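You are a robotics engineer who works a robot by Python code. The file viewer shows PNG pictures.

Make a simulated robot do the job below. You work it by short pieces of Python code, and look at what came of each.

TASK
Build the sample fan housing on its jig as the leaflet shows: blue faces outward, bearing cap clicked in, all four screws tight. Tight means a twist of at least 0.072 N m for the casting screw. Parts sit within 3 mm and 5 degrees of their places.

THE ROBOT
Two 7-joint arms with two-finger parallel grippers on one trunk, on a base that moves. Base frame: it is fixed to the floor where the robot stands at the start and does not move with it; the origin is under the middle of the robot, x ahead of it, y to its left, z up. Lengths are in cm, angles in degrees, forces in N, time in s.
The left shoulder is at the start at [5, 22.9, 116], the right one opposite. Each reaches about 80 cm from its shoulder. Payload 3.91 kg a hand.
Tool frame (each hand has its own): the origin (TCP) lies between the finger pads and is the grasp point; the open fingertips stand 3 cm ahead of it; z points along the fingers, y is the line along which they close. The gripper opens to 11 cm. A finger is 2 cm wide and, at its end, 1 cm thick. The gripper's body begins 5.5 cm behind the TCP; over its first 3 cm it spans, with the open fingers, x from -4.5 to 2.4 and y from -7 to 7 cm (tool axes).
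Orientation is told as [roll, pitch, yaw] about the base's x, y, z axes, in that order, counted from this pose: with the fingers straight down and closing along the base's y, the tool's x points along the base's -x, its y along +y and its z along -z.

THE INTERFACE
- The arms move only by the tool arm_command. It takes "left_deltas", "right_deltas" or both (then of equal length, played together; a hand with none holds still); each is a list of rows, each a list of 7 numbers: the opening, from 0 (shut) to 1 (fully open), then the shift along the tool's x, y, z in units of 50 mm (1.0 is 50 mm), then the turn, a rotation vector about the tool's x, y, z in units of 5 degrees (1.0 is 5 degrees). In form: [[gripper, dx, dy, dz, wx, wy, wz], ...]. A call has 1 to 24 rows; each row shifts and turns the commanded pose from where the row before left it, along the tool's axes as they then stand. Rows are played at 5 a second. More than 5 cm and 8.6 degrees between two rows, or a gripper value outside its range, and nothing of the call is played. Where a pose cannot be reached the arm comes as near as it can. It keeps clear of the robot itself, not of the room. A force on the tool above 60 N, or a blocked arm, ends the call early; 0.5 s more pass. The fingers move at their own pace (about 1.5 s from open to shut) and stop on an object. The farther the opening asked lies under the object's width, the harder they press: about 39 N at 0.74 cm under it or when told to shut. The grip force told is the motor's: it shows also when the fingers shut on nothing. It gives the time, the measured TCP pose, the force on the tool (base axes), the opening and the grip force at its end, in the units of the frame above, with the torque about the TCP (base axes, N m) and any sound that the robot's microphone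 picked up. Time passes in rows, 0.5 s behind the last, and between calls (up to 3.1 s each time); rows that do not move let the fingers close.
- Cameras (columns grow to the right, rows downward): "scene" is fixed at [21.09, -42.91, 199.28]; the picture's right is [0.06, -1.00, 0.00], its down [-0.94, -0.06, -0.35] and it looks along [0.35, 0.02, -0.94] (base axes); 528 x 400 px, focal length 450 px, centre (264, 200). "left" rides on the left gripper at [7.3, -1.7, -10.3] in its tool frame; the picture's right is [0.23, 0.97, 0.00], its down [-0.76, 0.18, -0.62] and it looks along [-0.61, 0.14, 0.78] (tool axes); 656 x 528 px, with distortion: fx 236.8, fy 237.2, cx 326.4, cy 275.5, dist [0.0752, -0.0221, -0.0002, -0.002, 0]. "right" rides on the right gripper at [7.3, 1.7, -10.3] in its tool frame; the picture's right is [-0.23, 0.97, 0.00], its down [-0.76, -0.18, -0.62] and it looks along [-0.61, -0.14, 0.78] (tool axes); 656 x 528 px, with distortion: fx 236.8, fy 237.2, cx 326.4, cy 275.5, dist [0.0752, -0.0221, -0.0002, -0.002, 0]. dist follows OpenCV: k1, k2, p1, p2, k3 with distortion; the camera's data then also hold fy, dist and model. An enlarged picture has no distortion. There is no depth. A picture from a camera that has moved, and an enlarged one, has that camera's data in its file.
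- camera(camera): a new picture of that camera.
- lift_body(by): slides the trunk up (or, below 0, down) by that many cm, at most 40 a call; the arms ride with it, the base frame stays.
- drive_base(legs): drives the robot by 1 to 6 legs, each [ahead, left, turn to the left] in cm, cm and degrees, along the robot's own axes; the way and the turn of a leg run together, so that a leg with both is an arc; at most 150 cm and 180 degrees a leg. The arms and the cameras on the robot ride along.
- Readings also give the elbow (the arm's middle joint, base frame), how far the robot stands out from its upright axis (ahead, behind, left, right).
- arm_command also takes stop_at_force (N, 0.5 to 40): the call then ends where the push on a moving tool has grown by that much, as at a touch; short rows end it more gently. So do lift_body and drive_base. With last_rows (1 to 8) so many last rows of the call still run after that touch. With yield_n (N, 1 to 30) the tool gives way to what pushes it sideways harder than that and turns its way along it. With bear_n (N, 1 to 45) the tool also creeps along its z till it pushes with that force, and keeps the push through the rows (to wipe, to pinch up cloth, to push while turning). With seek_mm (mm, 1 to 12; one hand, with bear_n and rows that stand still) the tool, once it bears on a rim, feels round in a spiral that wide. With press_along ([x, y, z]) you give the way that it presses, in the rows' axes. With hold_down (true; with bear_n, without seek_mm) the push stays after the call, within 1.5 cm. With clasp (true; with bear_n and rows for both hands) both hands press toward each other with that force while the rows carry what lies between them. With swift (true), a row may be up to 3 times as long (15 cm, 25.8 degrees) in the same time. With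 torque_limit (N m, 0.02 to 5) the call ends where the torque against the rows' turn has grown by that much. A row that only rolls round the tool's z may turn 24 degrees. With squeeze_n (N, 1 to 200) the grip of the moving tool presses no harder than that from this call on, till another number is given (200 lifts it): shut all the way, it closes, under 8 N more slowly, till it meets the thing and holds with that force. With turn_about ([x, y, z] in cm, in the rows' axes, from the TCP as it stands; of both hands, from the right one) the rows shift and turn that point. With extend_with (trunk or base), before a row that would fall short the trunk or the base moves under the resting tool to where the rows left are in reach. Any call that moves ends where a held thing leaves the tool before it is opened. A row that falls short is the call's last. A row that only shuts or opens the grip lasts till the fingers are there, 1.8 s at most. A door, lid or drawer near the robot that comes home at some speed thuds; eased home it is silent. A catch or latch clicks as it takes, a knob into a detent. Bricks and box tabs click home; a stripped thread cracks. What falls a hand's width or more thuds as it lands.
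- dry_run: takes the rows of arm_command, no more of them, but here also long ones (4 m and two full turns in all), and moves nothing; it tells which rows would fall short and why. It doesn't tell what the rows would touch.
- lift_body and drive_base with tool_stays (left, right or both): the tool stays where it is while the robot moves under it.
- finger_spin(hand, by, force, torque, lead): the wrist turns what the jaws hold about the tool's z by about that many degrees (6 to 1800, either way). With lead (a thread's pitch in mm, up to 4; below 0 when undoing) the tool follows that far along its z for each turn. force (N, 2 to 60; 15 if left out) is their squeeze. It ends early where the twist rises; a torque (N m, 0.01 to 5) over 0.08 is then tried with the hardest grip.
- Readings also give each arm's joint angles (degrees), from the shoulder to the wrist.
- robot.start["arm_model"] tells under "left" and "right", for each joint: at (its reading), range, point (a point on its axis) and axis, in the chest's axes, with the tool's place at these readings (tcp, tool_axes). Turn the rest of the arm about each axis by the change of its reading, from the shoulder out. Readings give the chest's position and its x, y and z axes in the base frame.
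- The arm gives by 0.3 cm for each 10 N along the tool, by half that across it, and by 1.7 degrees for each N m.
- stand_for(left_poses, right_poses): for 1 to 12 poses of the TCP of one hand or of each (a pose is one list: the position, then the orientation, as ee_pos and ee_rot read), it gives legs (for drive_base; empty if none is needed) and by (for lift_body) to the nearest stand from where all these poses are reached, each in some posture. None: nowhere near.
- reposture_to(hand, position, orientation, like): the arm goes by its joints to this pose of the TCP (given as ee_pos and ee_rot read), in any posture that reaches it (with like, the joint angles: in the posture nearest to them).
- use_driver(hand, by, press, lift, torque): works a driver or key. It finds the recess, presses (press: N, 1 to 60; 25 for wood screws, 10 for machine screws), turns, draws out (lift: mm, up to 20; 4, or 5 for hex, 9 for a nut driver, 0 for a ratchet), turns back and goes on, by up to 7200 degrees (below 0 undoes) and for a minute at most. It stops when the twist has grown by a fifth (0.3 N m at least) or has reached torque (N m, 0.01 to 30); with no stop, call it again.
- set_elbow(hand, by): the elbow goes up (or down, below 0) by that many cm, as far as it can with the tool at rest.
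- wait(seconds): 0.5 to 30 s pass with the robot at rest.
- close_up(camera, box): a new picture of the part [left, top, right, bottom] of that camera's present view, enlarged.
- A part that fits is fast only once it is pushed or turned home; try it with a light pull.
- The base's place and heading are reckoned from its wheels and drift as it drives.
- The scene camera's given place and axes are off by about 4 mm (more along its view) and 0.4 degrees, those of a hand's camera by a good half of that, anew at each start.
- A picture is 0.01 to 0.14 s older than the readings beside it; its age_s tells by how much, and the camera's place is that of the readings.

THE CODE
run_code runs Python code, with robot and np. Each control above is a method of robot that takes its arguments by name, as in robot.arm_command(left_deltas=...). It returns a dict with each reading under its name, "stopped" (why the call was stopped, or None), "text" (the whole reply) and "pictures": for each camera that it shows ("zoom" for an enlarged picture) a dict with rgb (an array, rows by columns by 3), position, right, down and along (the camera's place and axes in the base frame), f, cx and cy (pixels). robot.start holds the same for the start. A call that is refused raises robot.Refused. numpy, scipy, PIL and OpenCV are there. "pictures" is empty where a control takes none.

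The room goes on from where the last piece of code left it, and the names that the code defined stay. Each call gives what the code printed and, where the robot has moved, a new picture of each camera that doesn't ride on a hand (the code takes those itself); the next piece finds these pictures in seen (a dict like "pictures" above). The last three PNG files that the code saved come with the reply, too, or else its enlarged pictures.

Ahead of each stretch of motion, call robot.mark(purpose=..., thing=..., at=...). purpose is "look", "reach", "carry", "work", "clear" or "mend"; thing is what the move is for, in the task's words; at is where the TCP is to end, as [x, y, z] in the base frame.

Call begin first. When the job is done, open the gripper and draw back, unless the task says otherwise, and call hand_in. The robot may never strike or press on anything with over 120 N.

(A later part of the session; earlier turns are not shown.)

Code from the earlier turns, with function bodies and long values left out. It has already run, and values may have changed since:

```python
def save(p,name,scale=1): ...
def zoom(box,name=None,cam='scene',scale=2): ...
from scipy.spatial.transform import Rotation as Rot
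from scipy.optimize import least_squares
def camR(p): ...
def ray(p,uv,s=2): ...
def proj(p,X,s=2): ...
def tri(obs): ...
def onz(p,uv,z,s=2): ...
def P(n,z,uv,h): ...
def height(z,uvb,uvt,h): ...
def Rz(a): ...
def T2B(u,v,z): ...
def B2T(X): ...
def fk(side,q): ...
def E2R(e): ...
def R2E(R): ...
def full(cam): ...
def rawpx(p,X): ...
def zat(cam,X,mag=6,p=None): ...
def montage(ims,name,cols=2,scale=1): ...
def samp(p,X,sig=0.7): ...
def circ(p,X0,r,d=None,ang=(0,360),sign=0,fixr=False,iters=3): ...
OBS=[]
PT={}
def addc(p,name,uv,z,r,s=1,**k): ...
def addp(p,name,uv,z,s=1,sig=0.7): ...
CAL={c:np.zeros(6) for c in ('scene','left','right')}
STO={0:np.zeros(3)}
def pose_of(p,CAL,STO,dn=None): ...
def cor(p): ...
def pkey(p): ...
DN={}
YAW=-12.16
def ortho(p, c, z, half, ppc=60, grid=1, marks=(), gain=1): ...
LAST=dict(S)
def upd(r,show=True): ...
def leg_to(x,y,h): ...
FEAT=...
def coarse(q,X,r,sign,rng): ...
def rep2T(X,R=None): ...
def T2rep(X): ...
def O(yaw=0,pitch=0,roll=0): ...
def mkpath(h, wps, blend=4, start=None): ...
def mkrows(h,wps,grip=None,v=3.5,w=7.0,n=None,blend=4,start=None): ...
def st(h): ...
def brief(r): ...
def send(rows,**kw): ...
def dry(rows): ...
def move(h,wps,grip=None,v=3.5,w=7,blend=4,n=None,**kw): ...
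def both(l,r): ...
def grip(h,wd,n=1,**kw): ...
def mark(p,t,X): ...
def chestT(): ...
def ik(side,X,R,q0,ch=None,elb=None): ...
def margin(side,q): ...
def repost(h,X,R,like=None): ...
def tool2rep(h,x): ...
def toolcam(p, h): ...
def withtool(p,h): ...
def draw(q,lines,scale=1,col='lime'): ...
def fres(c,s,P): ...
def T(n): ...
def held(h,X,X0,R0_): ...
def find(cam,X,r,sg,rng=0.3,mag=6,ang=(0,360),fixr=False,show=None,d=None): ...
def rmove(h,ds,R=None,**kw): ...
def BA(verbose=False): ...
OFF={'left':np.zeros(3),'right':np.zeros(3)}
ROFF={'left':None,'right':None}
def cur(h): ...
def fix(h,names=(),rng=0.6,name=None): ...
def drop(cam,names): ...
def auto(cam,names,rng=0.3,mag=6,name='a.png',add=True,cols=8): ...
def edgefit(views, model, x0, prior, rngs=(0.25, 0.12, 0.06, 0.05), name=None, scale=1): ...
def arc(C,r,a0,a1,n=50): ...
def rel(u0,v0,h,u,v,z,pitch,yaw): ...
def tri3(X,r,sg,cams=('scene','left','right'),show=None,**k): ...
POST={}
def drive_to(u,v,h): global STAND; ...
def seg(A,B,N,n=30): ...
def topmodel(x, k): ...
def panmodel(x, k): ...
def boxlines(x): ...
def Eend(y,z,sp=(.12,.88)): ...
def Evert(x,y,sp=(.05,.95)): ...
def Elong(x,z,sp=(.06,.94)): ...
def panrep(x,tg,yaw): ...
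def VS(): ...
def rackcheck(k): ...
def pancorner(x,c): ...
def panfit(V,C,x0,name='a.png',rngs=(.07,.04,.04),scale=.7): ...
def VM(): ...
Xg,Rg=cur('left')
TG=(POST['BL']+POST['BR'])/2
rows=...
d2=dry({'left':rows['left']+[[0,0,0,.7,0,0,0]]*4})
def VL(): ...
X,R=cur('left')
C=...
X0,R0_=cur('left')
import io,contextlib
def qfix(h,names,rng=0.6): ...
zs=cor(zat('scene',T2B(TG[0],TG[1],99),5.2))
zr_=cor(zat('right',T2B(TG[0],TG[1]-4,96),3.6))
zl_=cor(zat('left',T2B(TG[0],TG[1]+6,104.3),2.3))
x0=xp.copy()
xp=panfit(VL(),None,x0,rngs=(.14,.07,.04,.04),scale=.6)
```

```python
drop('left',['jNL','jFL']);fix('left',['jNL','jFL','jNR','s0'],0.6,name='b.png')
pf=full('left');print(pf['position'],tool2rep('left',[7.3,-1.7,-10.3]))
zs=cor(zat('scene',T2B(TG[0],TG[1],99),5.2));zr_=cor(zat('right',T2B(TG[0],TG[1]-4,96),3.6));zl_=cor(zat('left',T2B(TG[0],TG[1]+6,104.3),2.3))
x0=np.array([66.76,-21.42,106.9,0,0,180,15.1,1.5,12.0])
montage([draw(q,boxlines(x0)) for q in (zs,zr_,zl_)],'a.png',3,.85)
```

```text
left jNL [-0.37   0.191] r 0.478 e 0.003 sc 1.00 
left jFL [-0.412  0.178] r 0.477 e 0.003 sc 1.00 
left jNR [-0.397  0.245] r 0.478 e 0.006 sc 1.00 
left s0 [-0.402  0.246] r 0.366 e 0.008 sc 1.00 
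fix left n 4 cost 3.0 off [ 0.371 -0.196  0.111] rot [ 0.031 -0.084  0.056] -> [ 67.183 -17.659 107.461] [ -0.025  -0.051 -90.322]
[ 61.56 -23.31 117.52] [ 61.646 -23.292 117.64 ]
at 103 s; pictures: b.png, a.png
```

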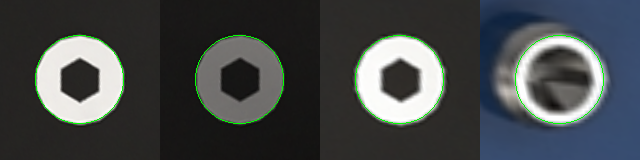

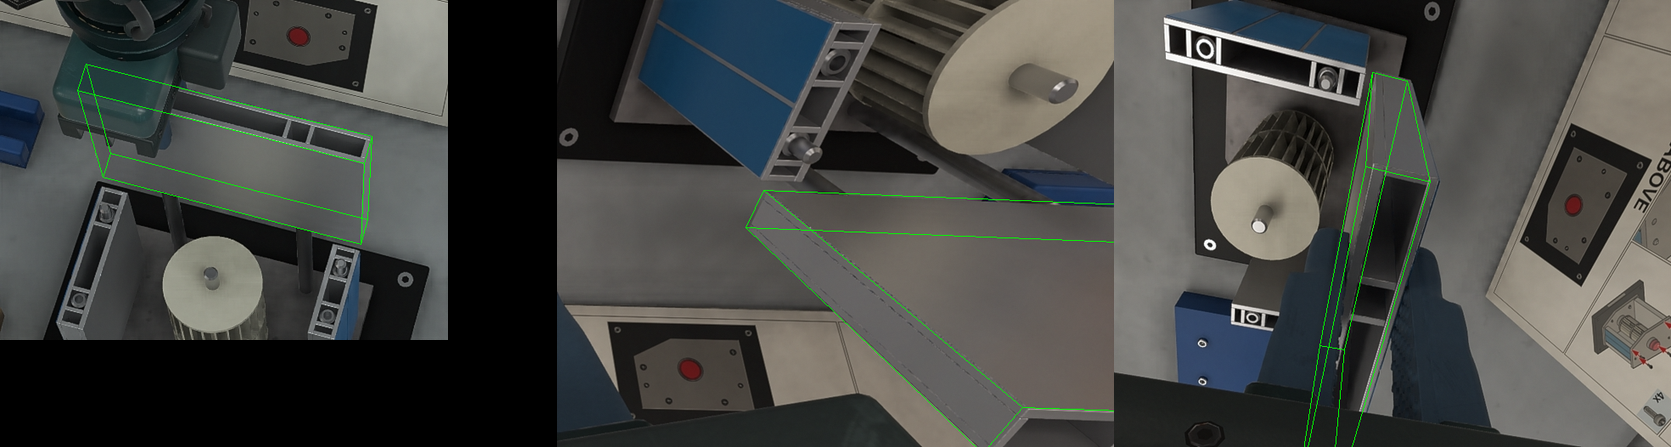

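```python
V=[v for v in VL() if v[0] is not zl_]+[(zr_,Elong(1,0,(.01,.1)),0)]
x0[2]=106.93
xp=panfit(V,None,x0,rngs=(.09,.05,.04,.04),scale=.8);b,Rr=panrep(xp,TG,180)
```

```text
edgefit [ 66.793 -21.336 106.895   0.128  -0.127 179.788] sd [0.024 0.019 0.027 0.128 0.074 0.111] med px [0.27, 0.19, 0.61, 0.39, 0.2, 0.1, 0.27, 0.66, 0.13]
bottom [ 66.82  -21.309  94.895] err [0.068 0.11 ] top err [0.041 0.083] roll,pitch,yaw err 0.12840325025140975 -0.1267787112987991 -0.21208006476621222
at 103 s; pictures: a.png
```

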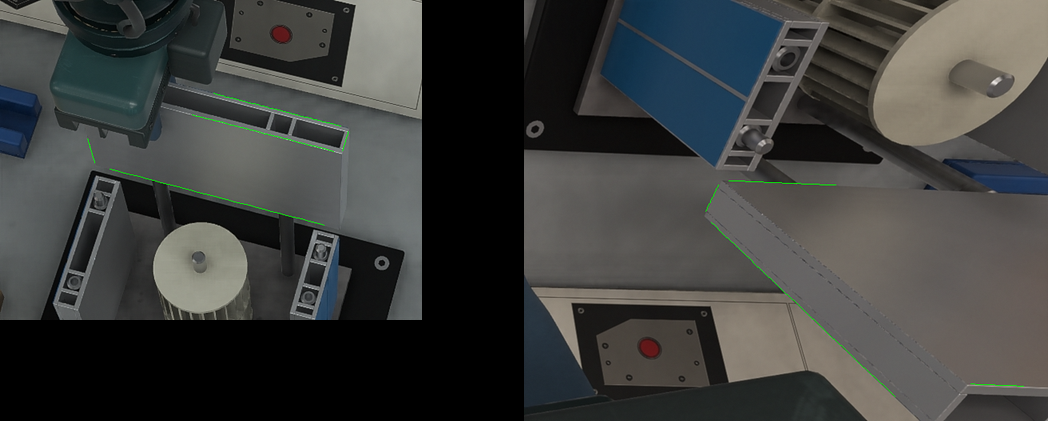

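```python
def fix(h,names=(),rng=0.6,name=None):
    if names: auto(h,names,rng,name=name)
    pf=full(h);k=pkey(pf);ob=[o for o in OBS if pkey(o[0])==k]
    def f(dn):
        r=[dn/np.array([.18]*3+[.25]*3)]
        for p,n,uv,sg in ob:
            o,R=pose_of(p,CAL,STO,dn);X=(PT[n]-o)@R;r.append((X[:2]/X[2]*p['f']+[p['cx']-.5,p['cy']-.5]-uv)/max(sg,0.012*p['f']/X[2]))
        return np.concatenate(r)
    s=least_squares(f,np.zeros(6),loss='soft_l1',f_scale=2);dn=s.x;DN[k]=dn
    o,_=pose_of(pf,CAL,STO);X=T2B(*rep2T(LAST[h+'_ee_pos']));Q=Rot.from_rotvec(np.radians(dn[3:])).as_matrix()
    OFF[h]=B2T(o+dn[:3]+Q@(X-o)-X);ROFF[h]=(tuple(LAST[h+'_ee_pos']),Rz(-YAW)@Q@Rz(YAW))
    print('fix',h,'n',len(ob),'cost %.1f'%s.cost,'off',OFF[h],'rot',dn[3:],'->',cur(h)[0],R2E(cur(h)[1]))
r=rmove('left',[(-.05,-.09,-.35),(-.03,-.07,-12.7)],R=Rz(.2),v=0.58,blend=.1,stop_at_force=8)
montage([full('left'),zat('scene',T2B(TG[0]-3,TG[1],90),5)],'a.png')
```

```text
> left joints allow a turn about the tool's z of: [330.0, -10.0]
left T [ 67.2   -17.788  94.801] [ -0.1    -0.1   -90.078] F [-2.513 -1.155  0.1  ] M [ 0.179  0.069 -0.02 ] w 1.58 gf 39.0 q [106.9, 23.4, -115.4, 99.2, -76.6, 69.7, 159.8]
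at 108 s; pictures: scene, a.png
```

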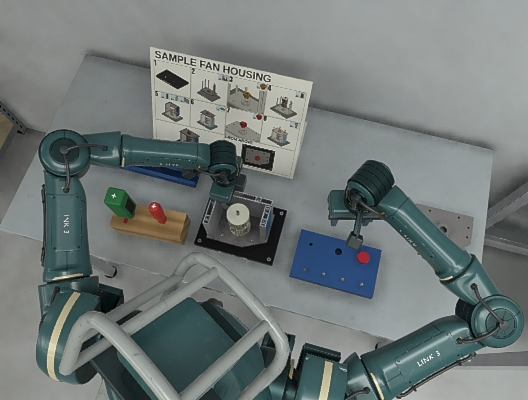

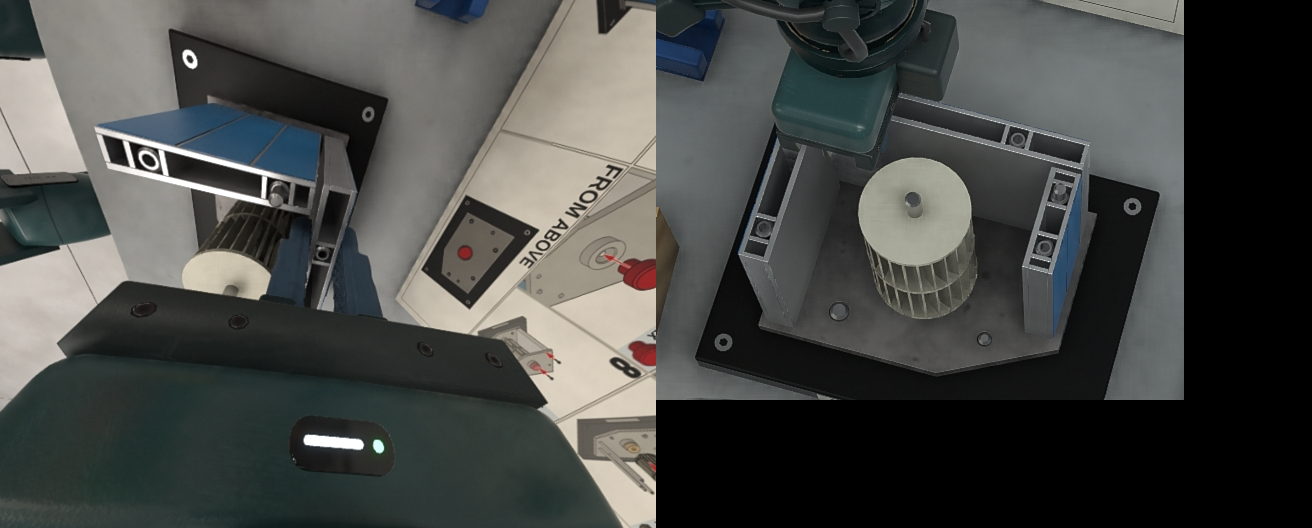

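```python
X,R=cur('left');mark('clear','long back panel',(63,-1,110));r=grip('left',2.4)
X,R=cur('left');LB_=T('lboss');print(LB_,T('lLF'))
mark('reach','top plate',(LB_[0],LB_[1],83.95))
rows=both(dict(wps=[(X+[0,0,4],R),(X+[0,0,9],None),((63,-1,110),O(180))],grip=2.4,v=2.5,blend=4),dict(wps=[((LB_[0],LB_[1],97),O(-42)),((LB_[0],LB_[1],88),O(-45))],grip=5.4,v=3.0,blend=6))
for i,rw in enumerate(rows['left']):
    if i>4: rw[0]=6.4/11
d=dry(rows)
if 'every row' in d['text']:
    send(rows);pl=full('left');pr=full('right');montage([pl,pr],'b.png')
    fix('right',['lLF','lRF','lLB','lboss','lBL','lRB','lBR'],0.6,'a.png')
```

```text
> left_mean force: [-0.59, -0.06, -0.71]
  > right_mean force: [0.23, 0.13, 0.04]
  > left joints allow a turn about the tool's z of: [330.0, -10.0]
left T [ 67.232 -17.792  94.821] [  0.     -0.1   -90.078] F [ 0.119 -0.077 -0.2  ] M [-0.01  -0.002 -0.04 ] w 2.41 gf 0.1 q [107.0, 23.4, -115.5, 99.3, -76.7, 69.7, 159.9]
[ 76.127 -74.633  81.882] [ 73.201 -67.876  80.842]
dry: every row is in reach
  > left joints allow a turn about the tool's z of: [230.0, -120.0]
  > right joints allow a turn about the tool's z of: [300.0, -30.0]
left T [ 62.953  -1.106 109.751] [   0.       0.1   -179.978] F [-0.621 -0.441  0.1  ] M [ 0.022 -0.006  0.01 ] w 6.38 gf 0.1 q [118.5, 56.1, -100.8, 111.5, -70.7, 96.4, 55.0]
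right T [ 76.166 -74.681  88.081] [ -0.1     0.4   -44.978] F [-0.677 -0.657  0.4  ] M [-0.004  0.02   0.05 ] w 5.57 gf 0.0 q [80.1, 54.2, -90.3, 53.0, -89.4, 80.0, -136.3]
right lLF [-0.123 -0.015] r 0.323 e 0.004 sc 1.00 
right lRF [-0.125 -0.012] r 0.300 e 0.011 sc 0.63 
right lLB [-0.143 -0.025] r 0.346 e 0.003 sc 1.00 BAD
right lboss [-0.156 -0.014] r 1.792 e 0.003 sc 0.62 
right lBL [-0.153 -0.033] r 0.324 e 0.005 sc 1.00 
right lRB [-0.166 -0.026] r 0.347 e 0.003 sc 1.00 BAD
right lBR [-0.159 -0.033] r 0.326 e 0.004 sc 1.00 
fix right n 5 cost 4.0 off [0.136 0.011 0.028] rot [ 0.121 -0.026  0.088] -> [ 76.325 -74.597  88.288] [ -0.013   0.487 -44.89 ]
at 113 s; pictures: scene, b.png, a.png
```

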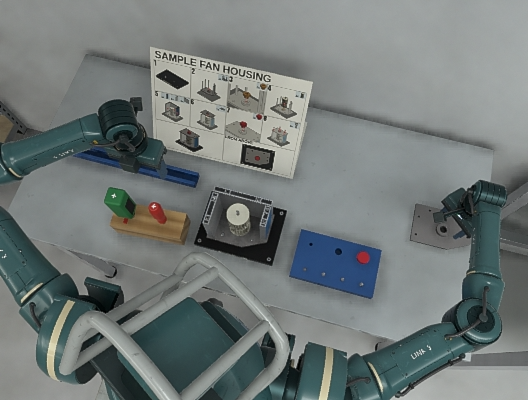

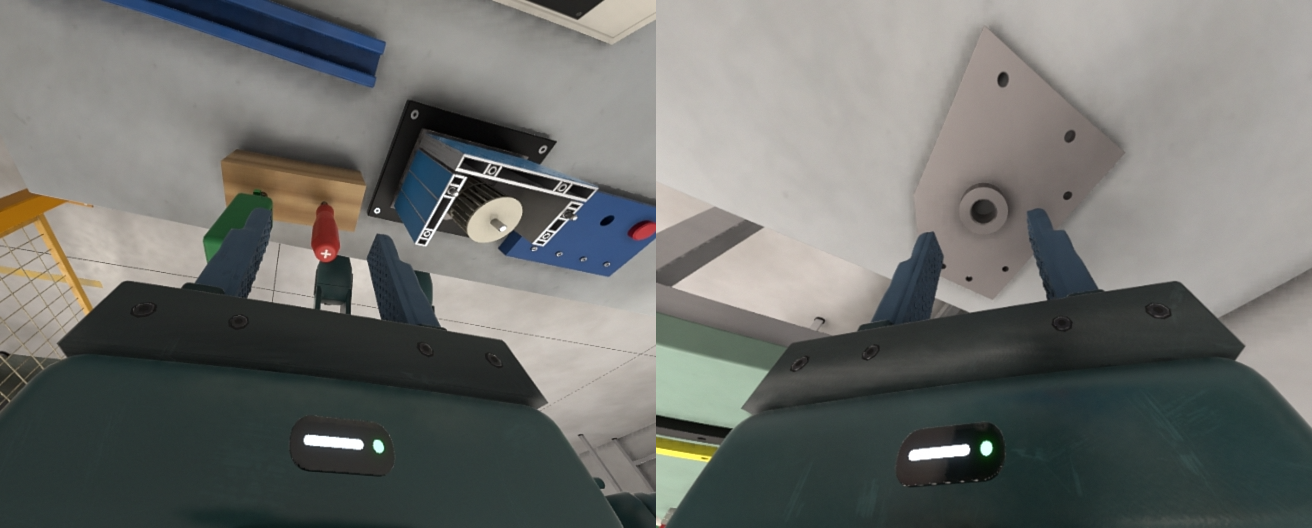

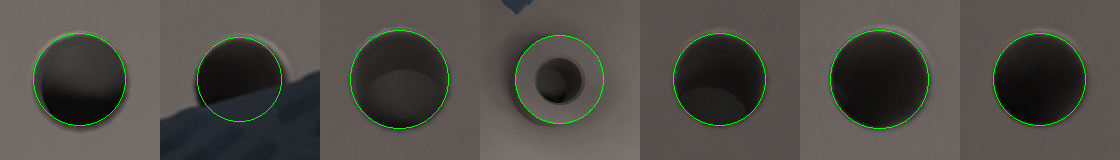

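```python
for n in ('lLF','lRF','lBL','lBR'):FEAT[n]=(0.323,1)
for n in ('lLB','lRB'):FEAT[n]=(0.345,1)
drop('right',['lRF']);qfix('right',['lLB','lRB'])
r=move('right',[((LB_[0],LB_[1],86.5),O(-45)),((LB_[0],LB_[1],84.0),O(-45))],v=1.2)
qfix('right',['lLF','lLB','lBL','lboss','lRB','lBR'])
X,R=cur('right')
if np.abs(X[:2]-LB_[:2]).max()<.3 and X[2]<84.2:
    r=grip('right',0,squeeze_n=200)
    qfix('right',['lLF','lLB','lBL','lRB']);Xg,Rg=cur('right')
save(full('right'),'a.png')
```

```text
fix right n 6 cost 1.1 off [0.145 0.009 0.018] rot [ 0.108 -0.035  0.151] -> [ 76.334 -74.6    88.278] [ -0.012   0.472 -44.827]
  > right joints allow a turn about the tool's z of: [310.0, -30.0]
right T [ 75.924 -74.543  83.948] [  0.1    -0.4   -44.978] F [0.37  0.182 0.8  ] M [0.006 0.022 0.03 ] w 5.57 gf 0.2 q [75.2, 52.9, -90.5, 51.1, -89.4, 74.4, -136.9]
fix right n 6 cost 1.2 off [ 0.162 -0.081  0.112] rot [-0.003 -0.052  0.077] -> [ 75.941 -74.633  84.042] [  0.142  -0.431 -44.902]
  > left_mean force: [0.13, -0.1, 0.06]
  > right_mean force: [0.29, 0.09, 0.47]
  > right joints allow a turn about the tool's z of: [310.0, -30.0]
right T [ 75.893 -74.602  84.072] [  0.1    -0.4   -45.178] F [0.188 0.552 1.6  ] M [-0.092  0.144 -0.01 ] w 3.44 gf 38.9 q [75.2, 53.1, -90.5, 51.5, -89.5, 74.4, -136.3]
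fix right n 4 cost 2.6 off [ 0.361 -0.055  0.09 ] rot [ 0.088 -0.234  0.208] -> [ 76.092 -74.576  84.05 ] [  0.344  -0.453 -44.972]
at 115 s; pictures: scene, a.png
```

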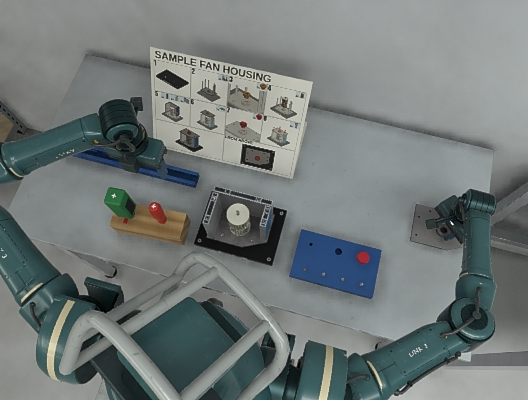

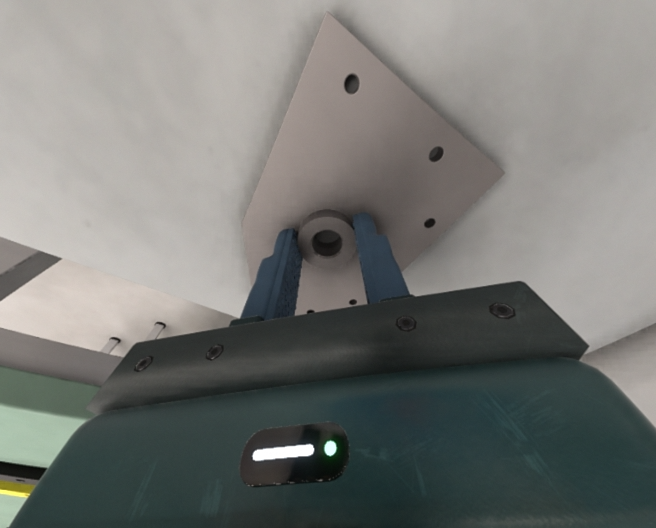

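```python
drop('right',['lLF','lLB','lBL','lRB'])
HN=['LF','LB','BL','BR','RB','RF'];HL={n:T('l'+n)-T('lboss') for n in HN}
A_=np.array([HL[n][:2] for n in HN]);B_=np.array([POST[n][:2] for n in HN]);a=A_-A_.mean(0);b=B_-B_.mean(0)
dy=np.degrees(np.arctan2((a[:,0]*b[:,1]-a[:,1]*b[:,0]).sum(),(a*b).sum()));LT=B_.mean(0)-Rz(dy)[:2,:2]@A_.mean(0);print(dy,LT,(A_@Rz(dy)[:2,:2].T+LT-B_).T)
rel_=Xg-T('lboss');OFF['right']=np.array([.1,-.05,0.]);X,R=cur('right');Rt=Rz(dy)@Rg
t=np.array([LT[0]+rel_[0],LT[1]+rel_[1],100.15])
mark('carry','top plate',(t[0],t[1],98.3))
rows={'right':mkrows('right',[(X+[0,0,8],Rg),((72,-58,102.5),None),(t+[0,0,2.3],Rt),(t,Rt)],v=2.6,blend=6)}
print(len(rows['right']));d=dry(rows)
if 'every row' in d['text']:
    send(rows);pl=full('left');pr=full('right')
    qfix('left',['jNL','jFL','jFR','s1','s2','s3'],0.6);qfix('right',['jNR','jNL','s0','s1','jFL'],0.6)
    zs=cor(zat('scene',T2B(LT[0],LT[1],96),5.2));montage([pl,pr,zs],'a.png',3,.85)
```

```text
-0.2974613625230411 [ 61.857 -21.406] [[ 0.005 -0.007  0.002 -0.006  0.002  0.005]
 [ 0.007 -0.004  0.009 -0.005 -0.007 -0.001]]
28
dry: every row is in reach
  > right joints allow a turn about the tool's z of: [260.0, -80.0]
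  > right joints allow a turn about the tool's z of: [220.0, -120.0]
right T [ 62.145 -21.32   99.86 ] [  0.1    -0.4   -45.278] F [-0.692  0.362 -3.3  ] M [-0.001  0.051  0.   ] w 3.45 gf 39.3 q [94.4, 9.0, -89.3, 95.4, -86.0, 91.2, -48.2]
left s1 [0.277 0.146] r 0.370 e 0.023 sc 0.15 BAD
left s2 [0.188 0.577] r 0.380 e 0.025 sc 0.36 BAD
left s3 [ 0.084 -0.46 ] r 0.343 e 0.023 sc 0.05 BAD
fix left n 3 cost 2.2 off [ 0.13  -0.399  0.07 ] rot [-0.1    0.033  0.052] -> [ 62.748  -1.342 109.72 ] [  -0.096   -0.012 -179.726]
fix right n 5 cost 2.7 off [ 0.282 -0.257 -0.156] rot [-0.091 -0.144  0.113] -> [ 62.328 -21.527  99.704] [  0.172  -0.555 -45.166]
at 121 s; pictures: scene, a.png
```

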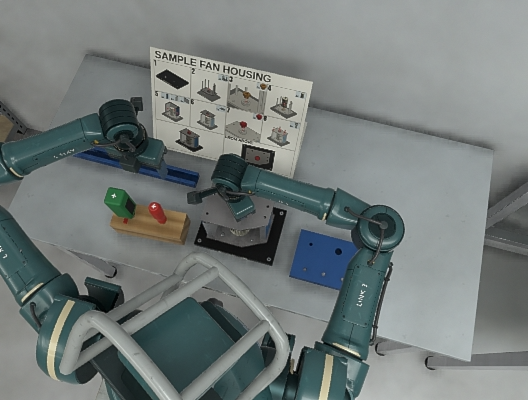

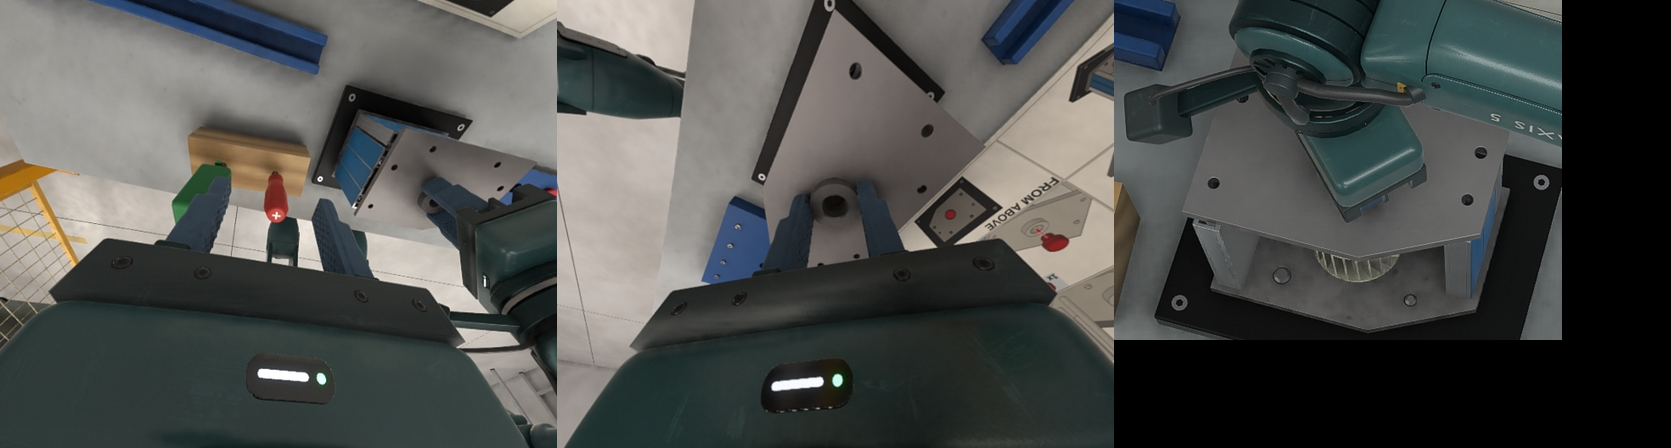

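```python
def lidfit(X0,use,rng=.5):
    ob=[];sh=[]
    for c,ns in use.items():
        for n in ns:
            with contextlib.redirect_stdout(io.StringIO()): Y,o=find(c,X0+Rz(dy)@HL[n],*FEAT['l'+n],rng=rng,show=sh)
            ob.append((n,o,c))
    def pt(x,n): return x[:3]+Rot.from_euler('xyz',x[3:],degrees=True).as_matrix()@Rz(dy)@HL[n]
    f=lambda x:np.concatenate([(proj(o[0],T2B(*pt(x,n)),1)-o[1])/o[0]['f']*np.linalg.norm(T2B(*X0)-o[0]['position'])/(0.05 if c=='right' else 0.02) for n,o,c in ob]+[x[3:]/3])
    s=least_squares(f,[*X0,0,0,0],loss='soft_l1');print('lid',s.x,'res',np.abs(s.fun[:-3]).reshape(-1,2).max(1))
    for n in ('LB','RB'):print(n,pt(s.x,n)-POST[n])
    montage(sh,'a.png',11,.6);return s.x
X,R=cur('right')
xl=lidfit(held('right',T('lboss'),Xg,Rg),dict(scene=['LF','RF','RB'],left=['LF','LB','BL','BR','RB'],right=['LF','LB','BL']))
```

```text
lid [ 62.206 -21.522  97.801  -0.112   0.103   0.137] res [0.311 0.914 0.612 0.463 0.275 0.608 0.467 0.227 1.251 0.798 0.213]
LB [ 0.325 -0.116  2.463]
RB [ 0.366 -0.118  2.489]
at 121 s; pictures: a.png
```

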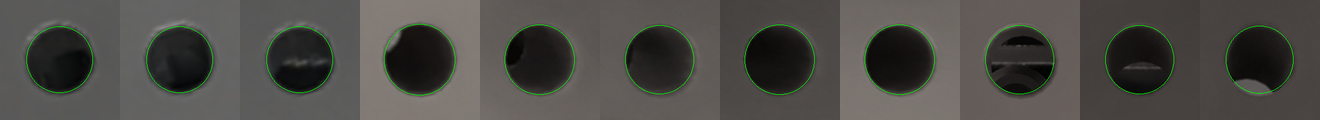

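```python
r=rmove('right',[(-.3,.1,-.08),(-.34,.12,-.33)],R=Rz(-.13),v=0.3,stop_at_force=3)
qfix('left',['jNL','jFL','jFR'],0.6);qfix('right',['jNR','jNL','s0','s1','jFL'],0.6)
USE=dict(scene=['LF','RF','RB'],left=['LF','LB','BL','BR','RB'],right=['LF','LB','BL'])
xl=lidfit(xl[:3]+[-.34,.12,-.33],USE)
```

```text
> right joints allow a turn about the tool's z of: [220.0, -120.0]
right T [ 61.98  -21.335  99.554] [  0.1    -0.4   -45.278] F [ 0.307  0.475 -3.2  ] M [0.023 0.036 0.   ] w 3.45 gf 39.0 q [94.1, 9.0, -89.5, 96.1, -86.2, 90.9, -47.5]
fix left n 3 cost 2.2 off [ 0.127 -0.393  0.066] rot [-0.11   0.015  0.055] -> [ 62.734  -1.328 109.706] [  -0.09     0.008 -179.723]
right jFL [-0.188  0.213] r 0.494 e 0.009 sc 0.47 BAD
fix right n 4 cost 1.5 off [ 0.153 -0.249  0.042] rot [ 0.014 -0.102  0.063] -> [ 61.851 -21.326  99.752] [  0.193  -0.444 -45.216]
lid [ 61.822 -21.441  97.562  -0.129   0.183   0.202] res [0.404 0.455 0.656 0.524 0.348 0.898 0.501 0.17  0.923 0.571 0.281]
LB [-0.068 -0.033  2.219]
RB [-0.012 -0.034  2.248]
at 123 s; pictures: scene, a.png
```

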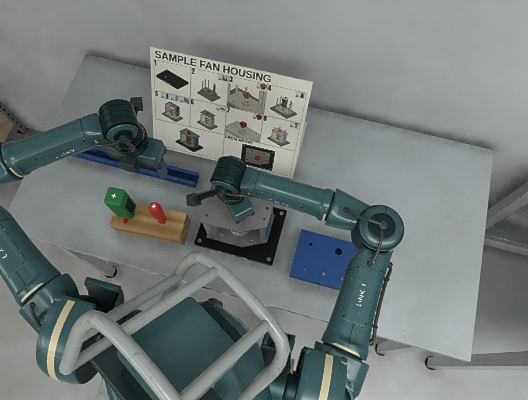

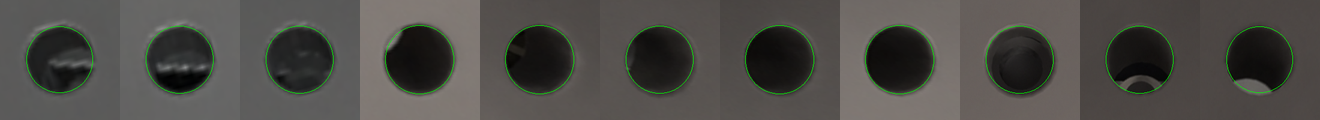

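```python
r=rmove('right',[(.03,.03,-.3),(.03,.03,-1.7)],R=Rz(-.15),v=0.3,stop_at_force=7)
qfix('left',['jNL','jFL','jFR'],0.6)
xl=lidfit(np.array([LT[0],LT[1],96.13]),dict(scene=['LF','RF'],left=['LF','BL','BR']),rng=.3)
montage([zat('scene',T2B(LT[0],LT[1],95),5.2),zat('left',T2B(LT[0]+1,LT[1]+4,95),3.3)],'b.png')
```

```text
> right joints allow a turn about the tool's z of: [220.0, -120.0]
  > stopped in row 7 (right hand): the force on the tool changed by as much as was asked; the commanded pose now lies on the row's line, as far along as the tool got
STOPPED stopped in row 7 (right hand): the force on the tool changed by as much as was asked; the commanded pose now lies on the row's line, as far along as the tool got
right T [ 61.985 -21.379  98.442] [  0.     -0.4   -45.578] F [-0.328 -0.378 -2.5  ] M [0.061 0.003 0.   ] w 3.45 gf 39.1 q [92.9, 8.9, -90.6, 95.9, -87.5, 89.8, -47.5]
fix left n 3 cost 2.3 off [ 0.105 -0.4    0.072] rot [-0.096 -0.019  0.06 ] -> [ 62.702  -1.337 109.712] [  -0.11     0.039 -179.718]
lid [ 61.912 -21.4    96.198  -0.103   0.225  -0.055] res [0.217 0.32  0.208 0.1   0.07 ]
LB [ 0.051 -0.002  0.856]
RB [ 0.046 -0.005  0.879]
at 125 s; pictures: scene, a.png, b.png
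```

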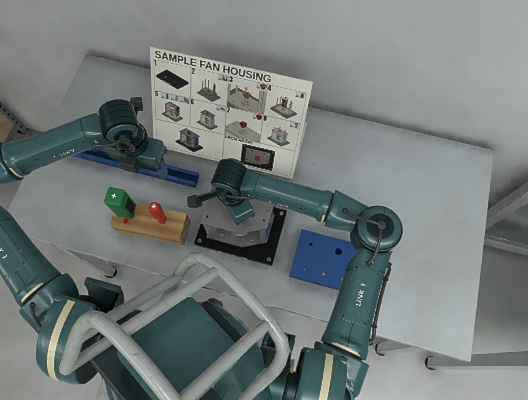

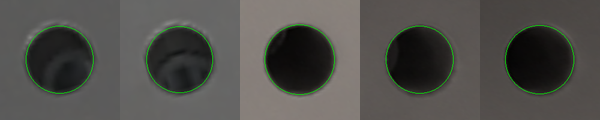

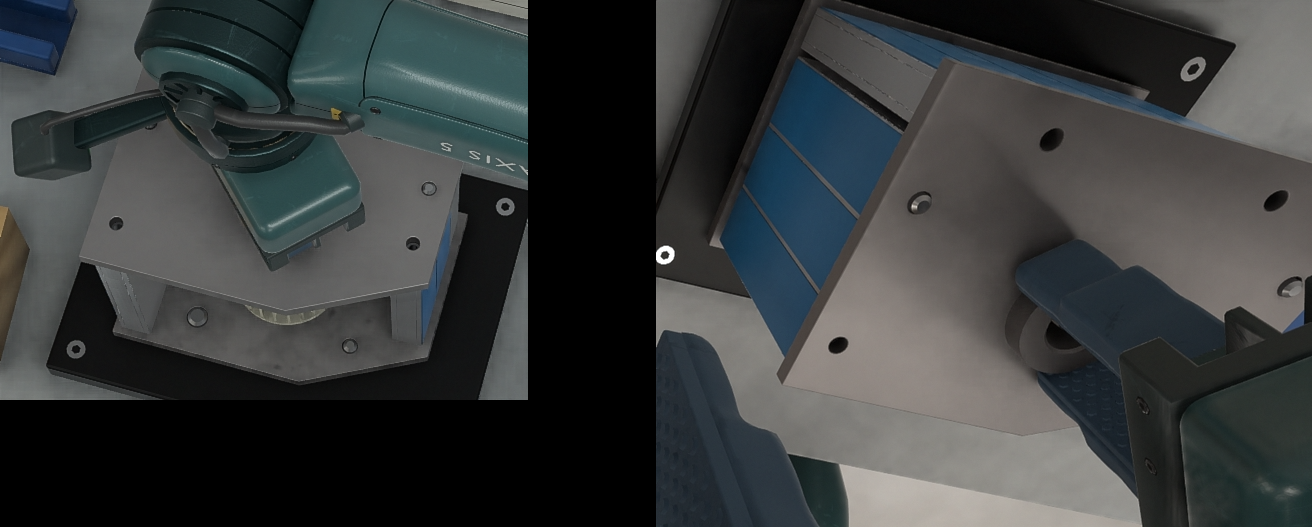

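```python
X,R=cur('right');mark('clear','top plate',X+[0,0,5]);r=grip('right',5.0)
X,R=cur('right');CP=T('cap');print(CP)
mark('reach','bearing cap',(CP[0],CP[1],85.85))
rows={'right':mkrows('right',[(X+[0,0,5],R),((CP[0],-48,103),None),((CP[0],CP[1],96),O(-45)),((CP[0],CP[1],88.6),O(-45))],v=3.0,blend=5)}
d=dry(rows)
if 'every row' in d['text']:
    send(rows);pr=full('right')
    qfix('right',['s0','s1','s2','s3','cap'],0.6)
    qfix('left',['jNL','jFL','jFR'],0.6)
    montage([pr,zat('scene',T2B(LT[0],LT[1],95),6)],'b.png')
    sh=[];LBoss=tri3([LT[0],LT[1],96.15],1.8,0,('scene','left'),show=sh,rng=.2)
    find('scene',np.array([LBoss[0],LBoss[1],95.75]),.33,-1,rng=.25,show=sh);montage(sh,'a.png',4)
```

```text
> left_mean force: [0.02, 0.15, -0.01]
  > right_mean force: [-0.4, 0.19, -0.61]
  > right joints allow a turn about the tool's z of: [220.0, -120.0]
right T [ 61.993 -21.368  98.452] [  0.     -0.4   -45.578] F [-0.356  0.23   0.3  ] M [-0.002  0.01   0.03 ] w 5.05 gf 0.1 q [92.9, 8.9, -90.5, 95.9, -87.5, 89.8, -47.5]
[ 62.373 -54.916  83.897]
dry: every row is in reach
  > right joints allow a turn about the tool's z of: [260.0, -80.0]
right T [ 62.243 -55.032  88.452] [ -0.2     0.    -44.978] F [ 0.866 -0.223 -0.5  ] M [ 0.014 -0.017  0.   ] w 5.05 gf 0.0 q [80.0, 66.4, -94.3, 114.3, -99.4, 79.5, -86.0]
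fix right n 3 cost 2.5 off [ 0.269 -0.145  0.141] rot [-0.045 -0.283 -0.066] -> [ 62.359 -54.928  88.551] [  0.014  -0.191 -45.045]
fix left n 3 cost 2.3 off [ 0.108 -0.406  0.073] rot [-0.097 -0.015  0.057] -> [ 62.706  -1.343 109.713] [  -0.108    0.034 -179.721]
tri [ 61.918 -21.404  96.163] [0.001 0.001]
find scene [ 61.937 -21.471  95.75 ] d [ 0.018 -0.066] r 0.301 e 0.009
at 129 s; pictures: scene, b.png, a.png
```

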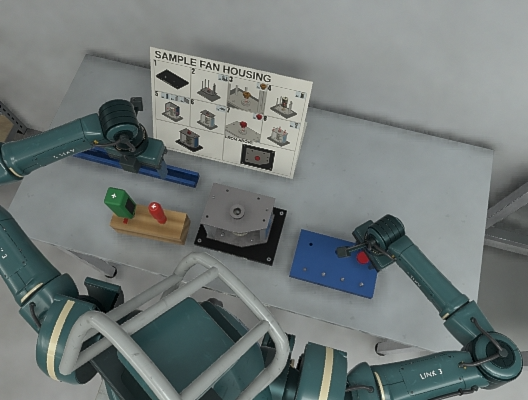

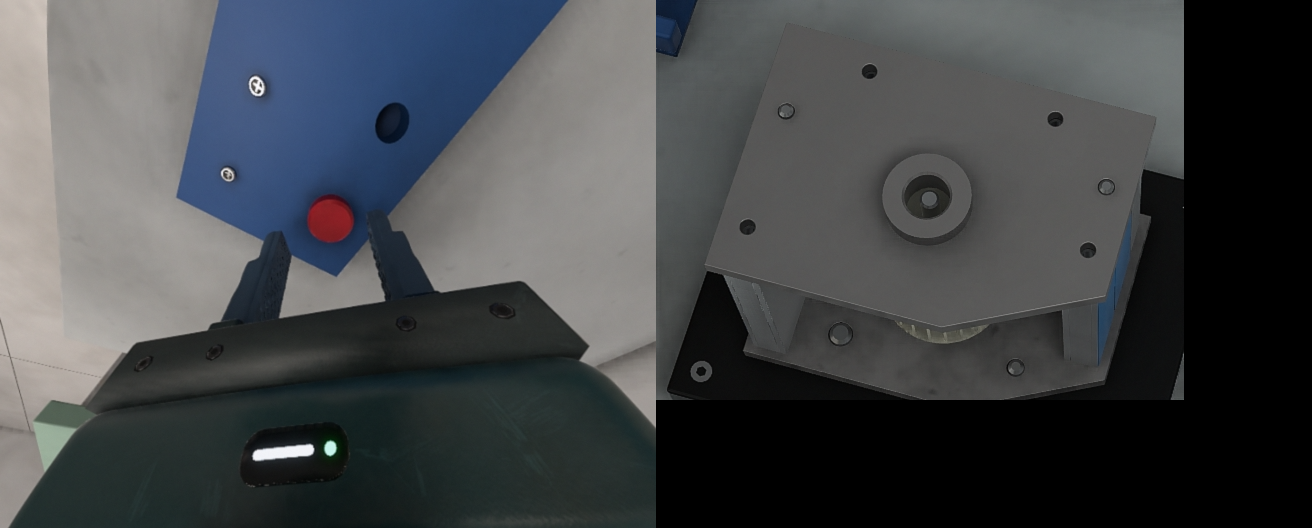

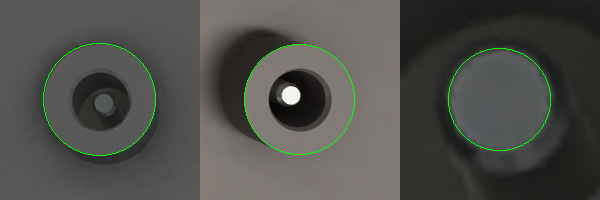

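```python
r=move('right',[((CP[0],CP[1],85.87),O(-45))],v=1.0)
r=grip('right',0)
qfix('right',['s2','s3']);sh=[];Yc,_=find('right',CP,1.4,0,rng=.25,show=sh,mag=4,d=.06);Xg,Rg=cur('right');print(Yc-Xg)
t=np.array([LBoss[0],LBoss[1],0])-[*(Yc-Xg)[:2],0];t[2]=Xg[2]-82.47+96.16+2.4
mark('carry','bearing cap',t-[0,0,2.4])
rows={'right':mkrows('right',[(Xg+[0,0,8],Rg),((CP[0],-49,104),None),(t+[0,0,2],Rg),(t,Rg)],v=3.0,blend=6)}
d=dry(rows)
if 'every row' in d['text'] and 2.8<LAST['right_width']<3.4:
    send(rows)
    qfix('left',['jNL','jFL','jFR'],0.6);qfix('right',['jNR','jNL','s0','s1'],0.6)
    Y=held('right',Yc,Xg,Rg);print(Y)
    zr_=cor(zat('right',T2B(*(Y-[0,0,1.5])),4));zl_=cor(zat('left',T2B(*(Y-[0,0,1.5])),5));montage([zr_,zl_],'b.png');montage(sh,'a.png')
```

```text
> right joints allow a turn about the tool's z of: [260.0, -80.0]
right T [ 62.312 -54.754  85.951] [ -0.2     0.    -45.078] F [ 0.029 -0.608  0.9  ] M [ 0.038 -0.033  0.   ] w 5.05 gf 0.1 q [76.9, 65.1, -95.6, 112.6, -102.1, 76.3, -85.7]
  > left_mean force: [0.1, -0.33, -0.09]
  > right_mean force: [0.56, 0.4, 0.22]
  > right joints allow a turn about the tool's z of: [260.0, -80.0]
right T [ 62.352 -54.705  85.971] [ -0.1     0.    -44.978] F [ 0.823  1.405 -0.1  ] M [ 0.04  -0.043  0.03 ] w 3.06 gf 38.6 q [76.9, 65.1, -95.5, 112.6, -102.1, 76.2, -85.7]
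fix right n 2 cost 1.4 off [ 0.188 -0.201 -0.124] rot [-0.042 -0.073  0.067] -> [ 62.271 -54.761  85.706] [ -0.062  -0.075 -44.911]
find right [ 62.269 -54.928  83.897] d [-0.104 -0.011] r 1.401 e 0.012
[-0.002 -0.167 -1.809]
dry: every row is in reach
  > right joints allow a turn about the tool's z of: [260.0, -120.0]
right T [ 62.006 -21.508 101.896] [ -0.1    -0.    -45.178] F [-0.015  1.02   0.2  ] M [0.001 0.041 0.01 ] w 3.06 gf 38.8 q [96.3, 9.1, -87.7, 95.1, -83.4, 92.9, -48.6]
fix left n 3 cost 1.7 off [ 0.014 -0.344  0.016] rot [-0.118  0.    -0.02 ] -> [ 62.606  -1.303 109.676] [  -0.084    0.025 -179.898]
fix right n 4 cost 1.0 off [ 0.139 -0.158 -0.095] rot [-0.008 -0.119  0.068] -> [ 61.957 -21.465 101.925] [ -0.005  -0.071 -45.11 ]
[ 61.956 -21.631 100.116]
at 135 s; pictures: scene, b.png, a.png
```

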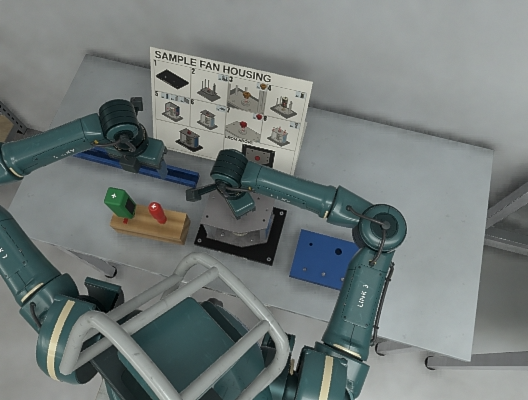

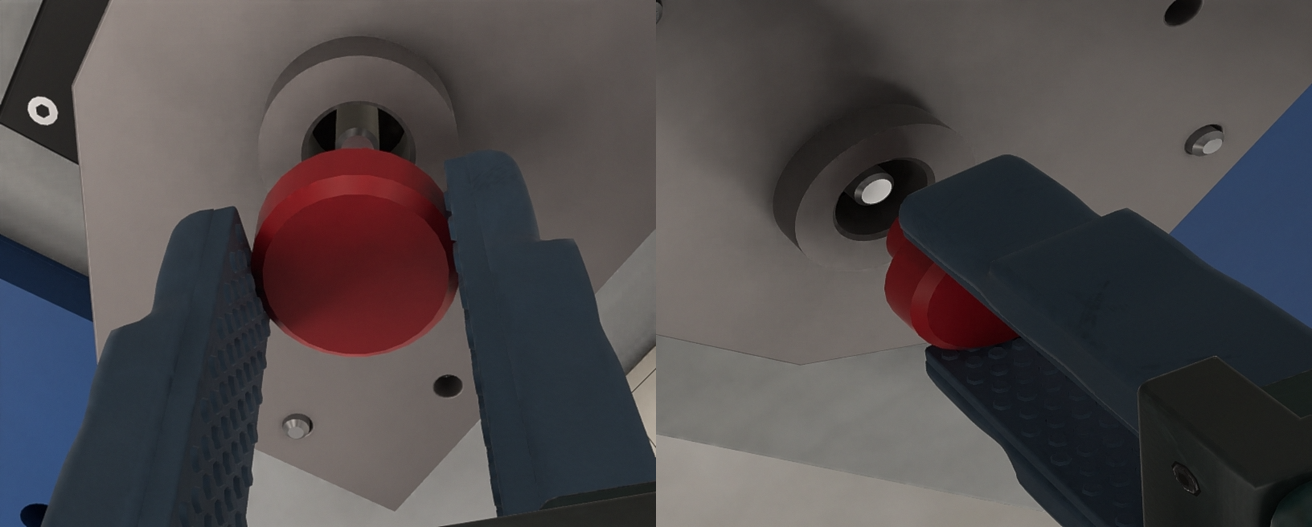

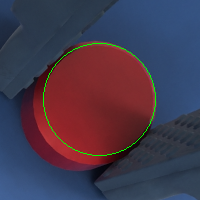

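```python
PT['tboss']=T2B(*LBoss);FEAT['tboss']=(1.8,0)
for n in ('LF','BL','BR','RF'): PT['t'+n]=T2B(*(LBoss+Rz(dy-.05)@HL[n]));FEAT['t'+n]=(.323,1)
qfix('right',['tLF','tBL','tBR'],0.3);qfix('left',['tLF','tBL','tBR'],0.3)
zr_=cor(zat('right',T2B(*(Y-[0,0,1.5])),4));zl_=cor(zat('left',T2B(*(Y-[0,0,1.5])),5))
def capm(x,k): return arc(x[:3]-np.array([0,0,[0,.2,x[3]][k[0]]]),[1.4,1.6,1.6][k[0]],k[1],k[2])
xc=edgefit([(zr_,(0,60,200),0),(zr_,(1,70,190),0),(zr_,(2,70,180),0),(zr_,(1,-100,0),0),(zl_,(1,125,200),0),(zl_,(2,125,160),0),(zl_,(0,130,200),0)],capm,[*(Y-[0,0,.1]),1.25],[.3,.3,.3,.2],rngs=(.12,.08,.05,.04),name='a.png',scale=.8)
xb=edgefit([(zr_,(60,200),0),(zl_,(0,170),0)],lambda x,k:arc(x,1.8,*k),LBoss,[.1,.1,.1],rngs=(.1,.05,.04))
print(xc[:3]-xb)
```

```text
fix right n 7 cost 1.5 off [ 0.176 -0.158 -0.116] rot [ 0.008 -0.007  0.069] -> [ 61.995 -21.465 101.904] [ -0.09    0.003 -45.11 ]
fix left n 6 cost 2.7 off [ 0.089 -0.324 -0.012] rot [-0.142  0.154 -0.029] -> [ 62.681  -1.283 109.648] [  -0.029   -0.12  -179.908]
edgefit [ 62.035 -21.693  99.807   1.101] sd [0.003 0.006 0.009 0.012] med px [0.28, 0.19, 0.22, 0.46, 0.2, 0.2, 0.2]
edgefit [ 61.926 -21.426  96.126] sd [0.006 0.009 0.017] med px [0.09, 0.14]
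[ 0.109 -0.267  3.681]
at 135 s; pictures: a.png
```

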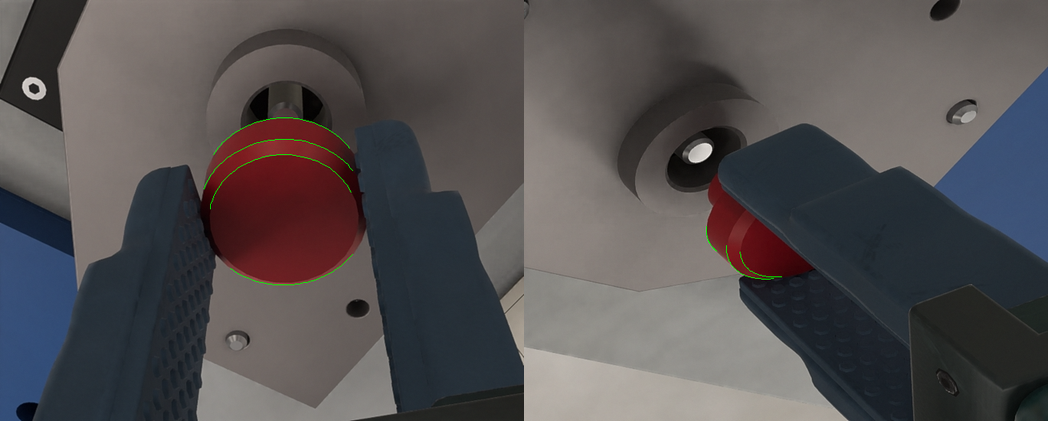

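```python
r=rmove('right',[(-.11,.27,-.4),(-.11,.27,-2.7)],v=0.3,blend=.1,stop_at_force=6)
def capnow(z):
    global zr_,zl_
    qfix('right',['tLF','tBL','tBR','jNR','s0','s1'],0.5)
    Y=np.array([xb[0],xb[1],z]);zr_=cor(zat('right',T2B(*(Y-[0,0,.7])),4));zl_=cor(zat('left',T2B(*(Y-[0,0,.7])),5))
    x=edgefit([(zr_,(0,60,200),0),(zr_,(1,70,190),0),(zr_,(2,70,180),0),(zr_,(1,-100,0),0),(zl_,(1,125,200),0),(zl_,(2,125,160),0),(zl_,(0,130,200),0)],lambda x,k:capm(np.r_[x,1.1],k),Y,[.3,.3,.3],rngs=(.12,.08,.05,.04),name='a.png',scale=.9)
    b=edgefit([(zr_,(70,190),0),(zl_,(100,170),0)],lambda x,k:arc(x,1.8,*k),xb,[.05,.05,.03],rngs=(.08,.05,.04))
    print('cap-boss',x-b,'gap',x[2]-b[2]-1.1);return x
qfix('left',['jNL','jFL','jFR','tLF','tBL','tBR'],0.5)
xc2=capnow(xc[2]+cur('right')[0][2]-101.904)
```

```text
> right joints allow a turn about the tool's z of: [220.0, -120.0]
  > stopped in row 8 (right hand): the force on the tool changed by as much as was asked; the commanded pose now lies on the row's line, as far along as the tool got
STOPPED stopped in row 8 (right hand): the force on the tool changed by as much as was asked; the commanded pose now lies on the row's line, as far along as the tool got
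right T [ 61.967 -21.093 100.594] [ -0.1    -0.    -45.178] F [-0.629  0.069  0.1  ] M [ 0.004 -0.02   0.03 ] w 3.06 gf 38.9 q [95.0, 8.7, -88.8, 95.1, -84.8, 91.7, -48.4]
fix left n 6 cost 2.6 off [ 0.035 -0.351  0.018] rot [-0.115  0.067 -0.011] -> [ 62.642  -1.286 109.668] [   0.026   -0.042 -179.689]
fix right n 6 cost 3.7 off [ 0.228 -0.21  -0.172] rot [-0.025 -0.06   0.128] -> [ 62.019 -21.145 100.538] [ -0.063  -0.054 -45.05 ]
edgefit [ 61.979 -21.395  98.419] sd [0.003 0.006 0.01 ] med px [0.33, 0.28, 0.18, 0.44, 0.19, 0.13, 0.15]
edgefit [ 61.923 -21.424  96.122] sd [0.007 0.012 0.024] med px [0.13, 0.13]
cap-boss [0.056 0.029 2.297] gap 1.1966849694920767
at 137 s; pictures: scene, a.png
```

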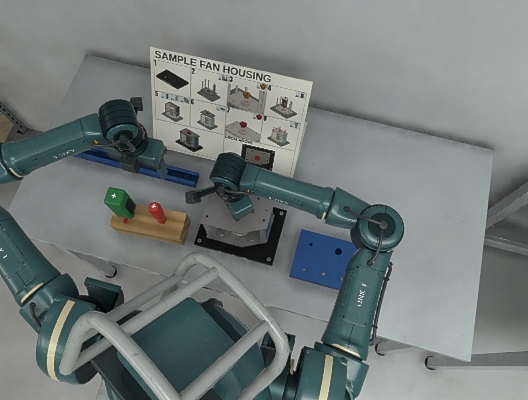

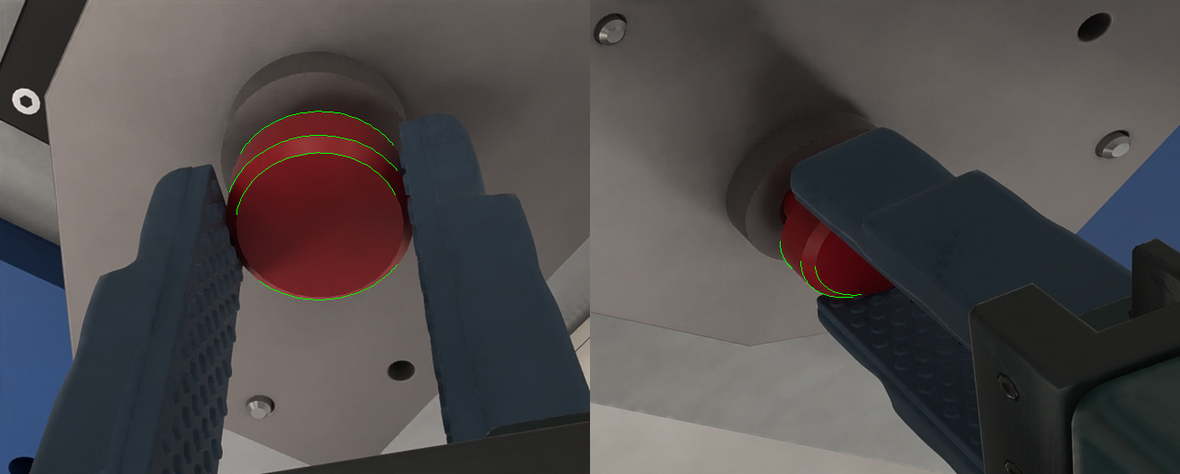

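```python
mark('work','bearing cap',cur('right')[0]-[0,0,1.2])
r=send({'right':[[0,0,0,0,0,0,0]]*6},bear_n=28,seek_mm=2.5)
xc2=capnow(max(97.2,xc[2]+cur('right')[0][2]-101.92))
```

```text
> left_mean force: [-0.02, -0.04, -0.12]
  > right_mean force: [0.45, -1.02, 7.78]
  > right joints allow a turn about the tool's z of: [220.0, -120.0]
  > the right tool went since the first touch: [-0.18, 0.06, -0.11]
  > heard: snap
  > stopped in row 6 (right hand): it sank and bears again, or is held from two sides; the commanded pose is now the measured one
STOPPED stopped in row 6 (right hand): it sank and bears again, or is held from two sides; the commanded pose is now the measured one
right T [ 61.875 -21.287  99.178] [  0.     -1.7   -44.878] F [-0.293 -0.063  2.5  ] M [-0.055  0.019  0.   ] w 3.06 gf 39.3 q [94.4, 8.2, -90.2, 96.0, -86.9, 91.2, -47.2]
fix right n 6 cost 6.4 off [ 0.343 -0.206  0.011] rot [ 0.151  0.322 -0.006] -> [ 61.99  -21.284  99.361] [ -0.188  -1.398 -44.879]
edgefit [ 61.93  -21.432  97.243] sd [0.004 0.007 0.014] med px [0.39, 0.29, 0.19, 0.57, 0.91, 1.0, 0.84]
edgefit [ 61.882 -21.353  96.329] sd [0.008 0.017 0.031] med px [0.38, 0.58]
cap-boss [ 0.047 -0.079  0.915] gap -0.1854249755059585
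at 145 s; pictures: scene, a.png
```

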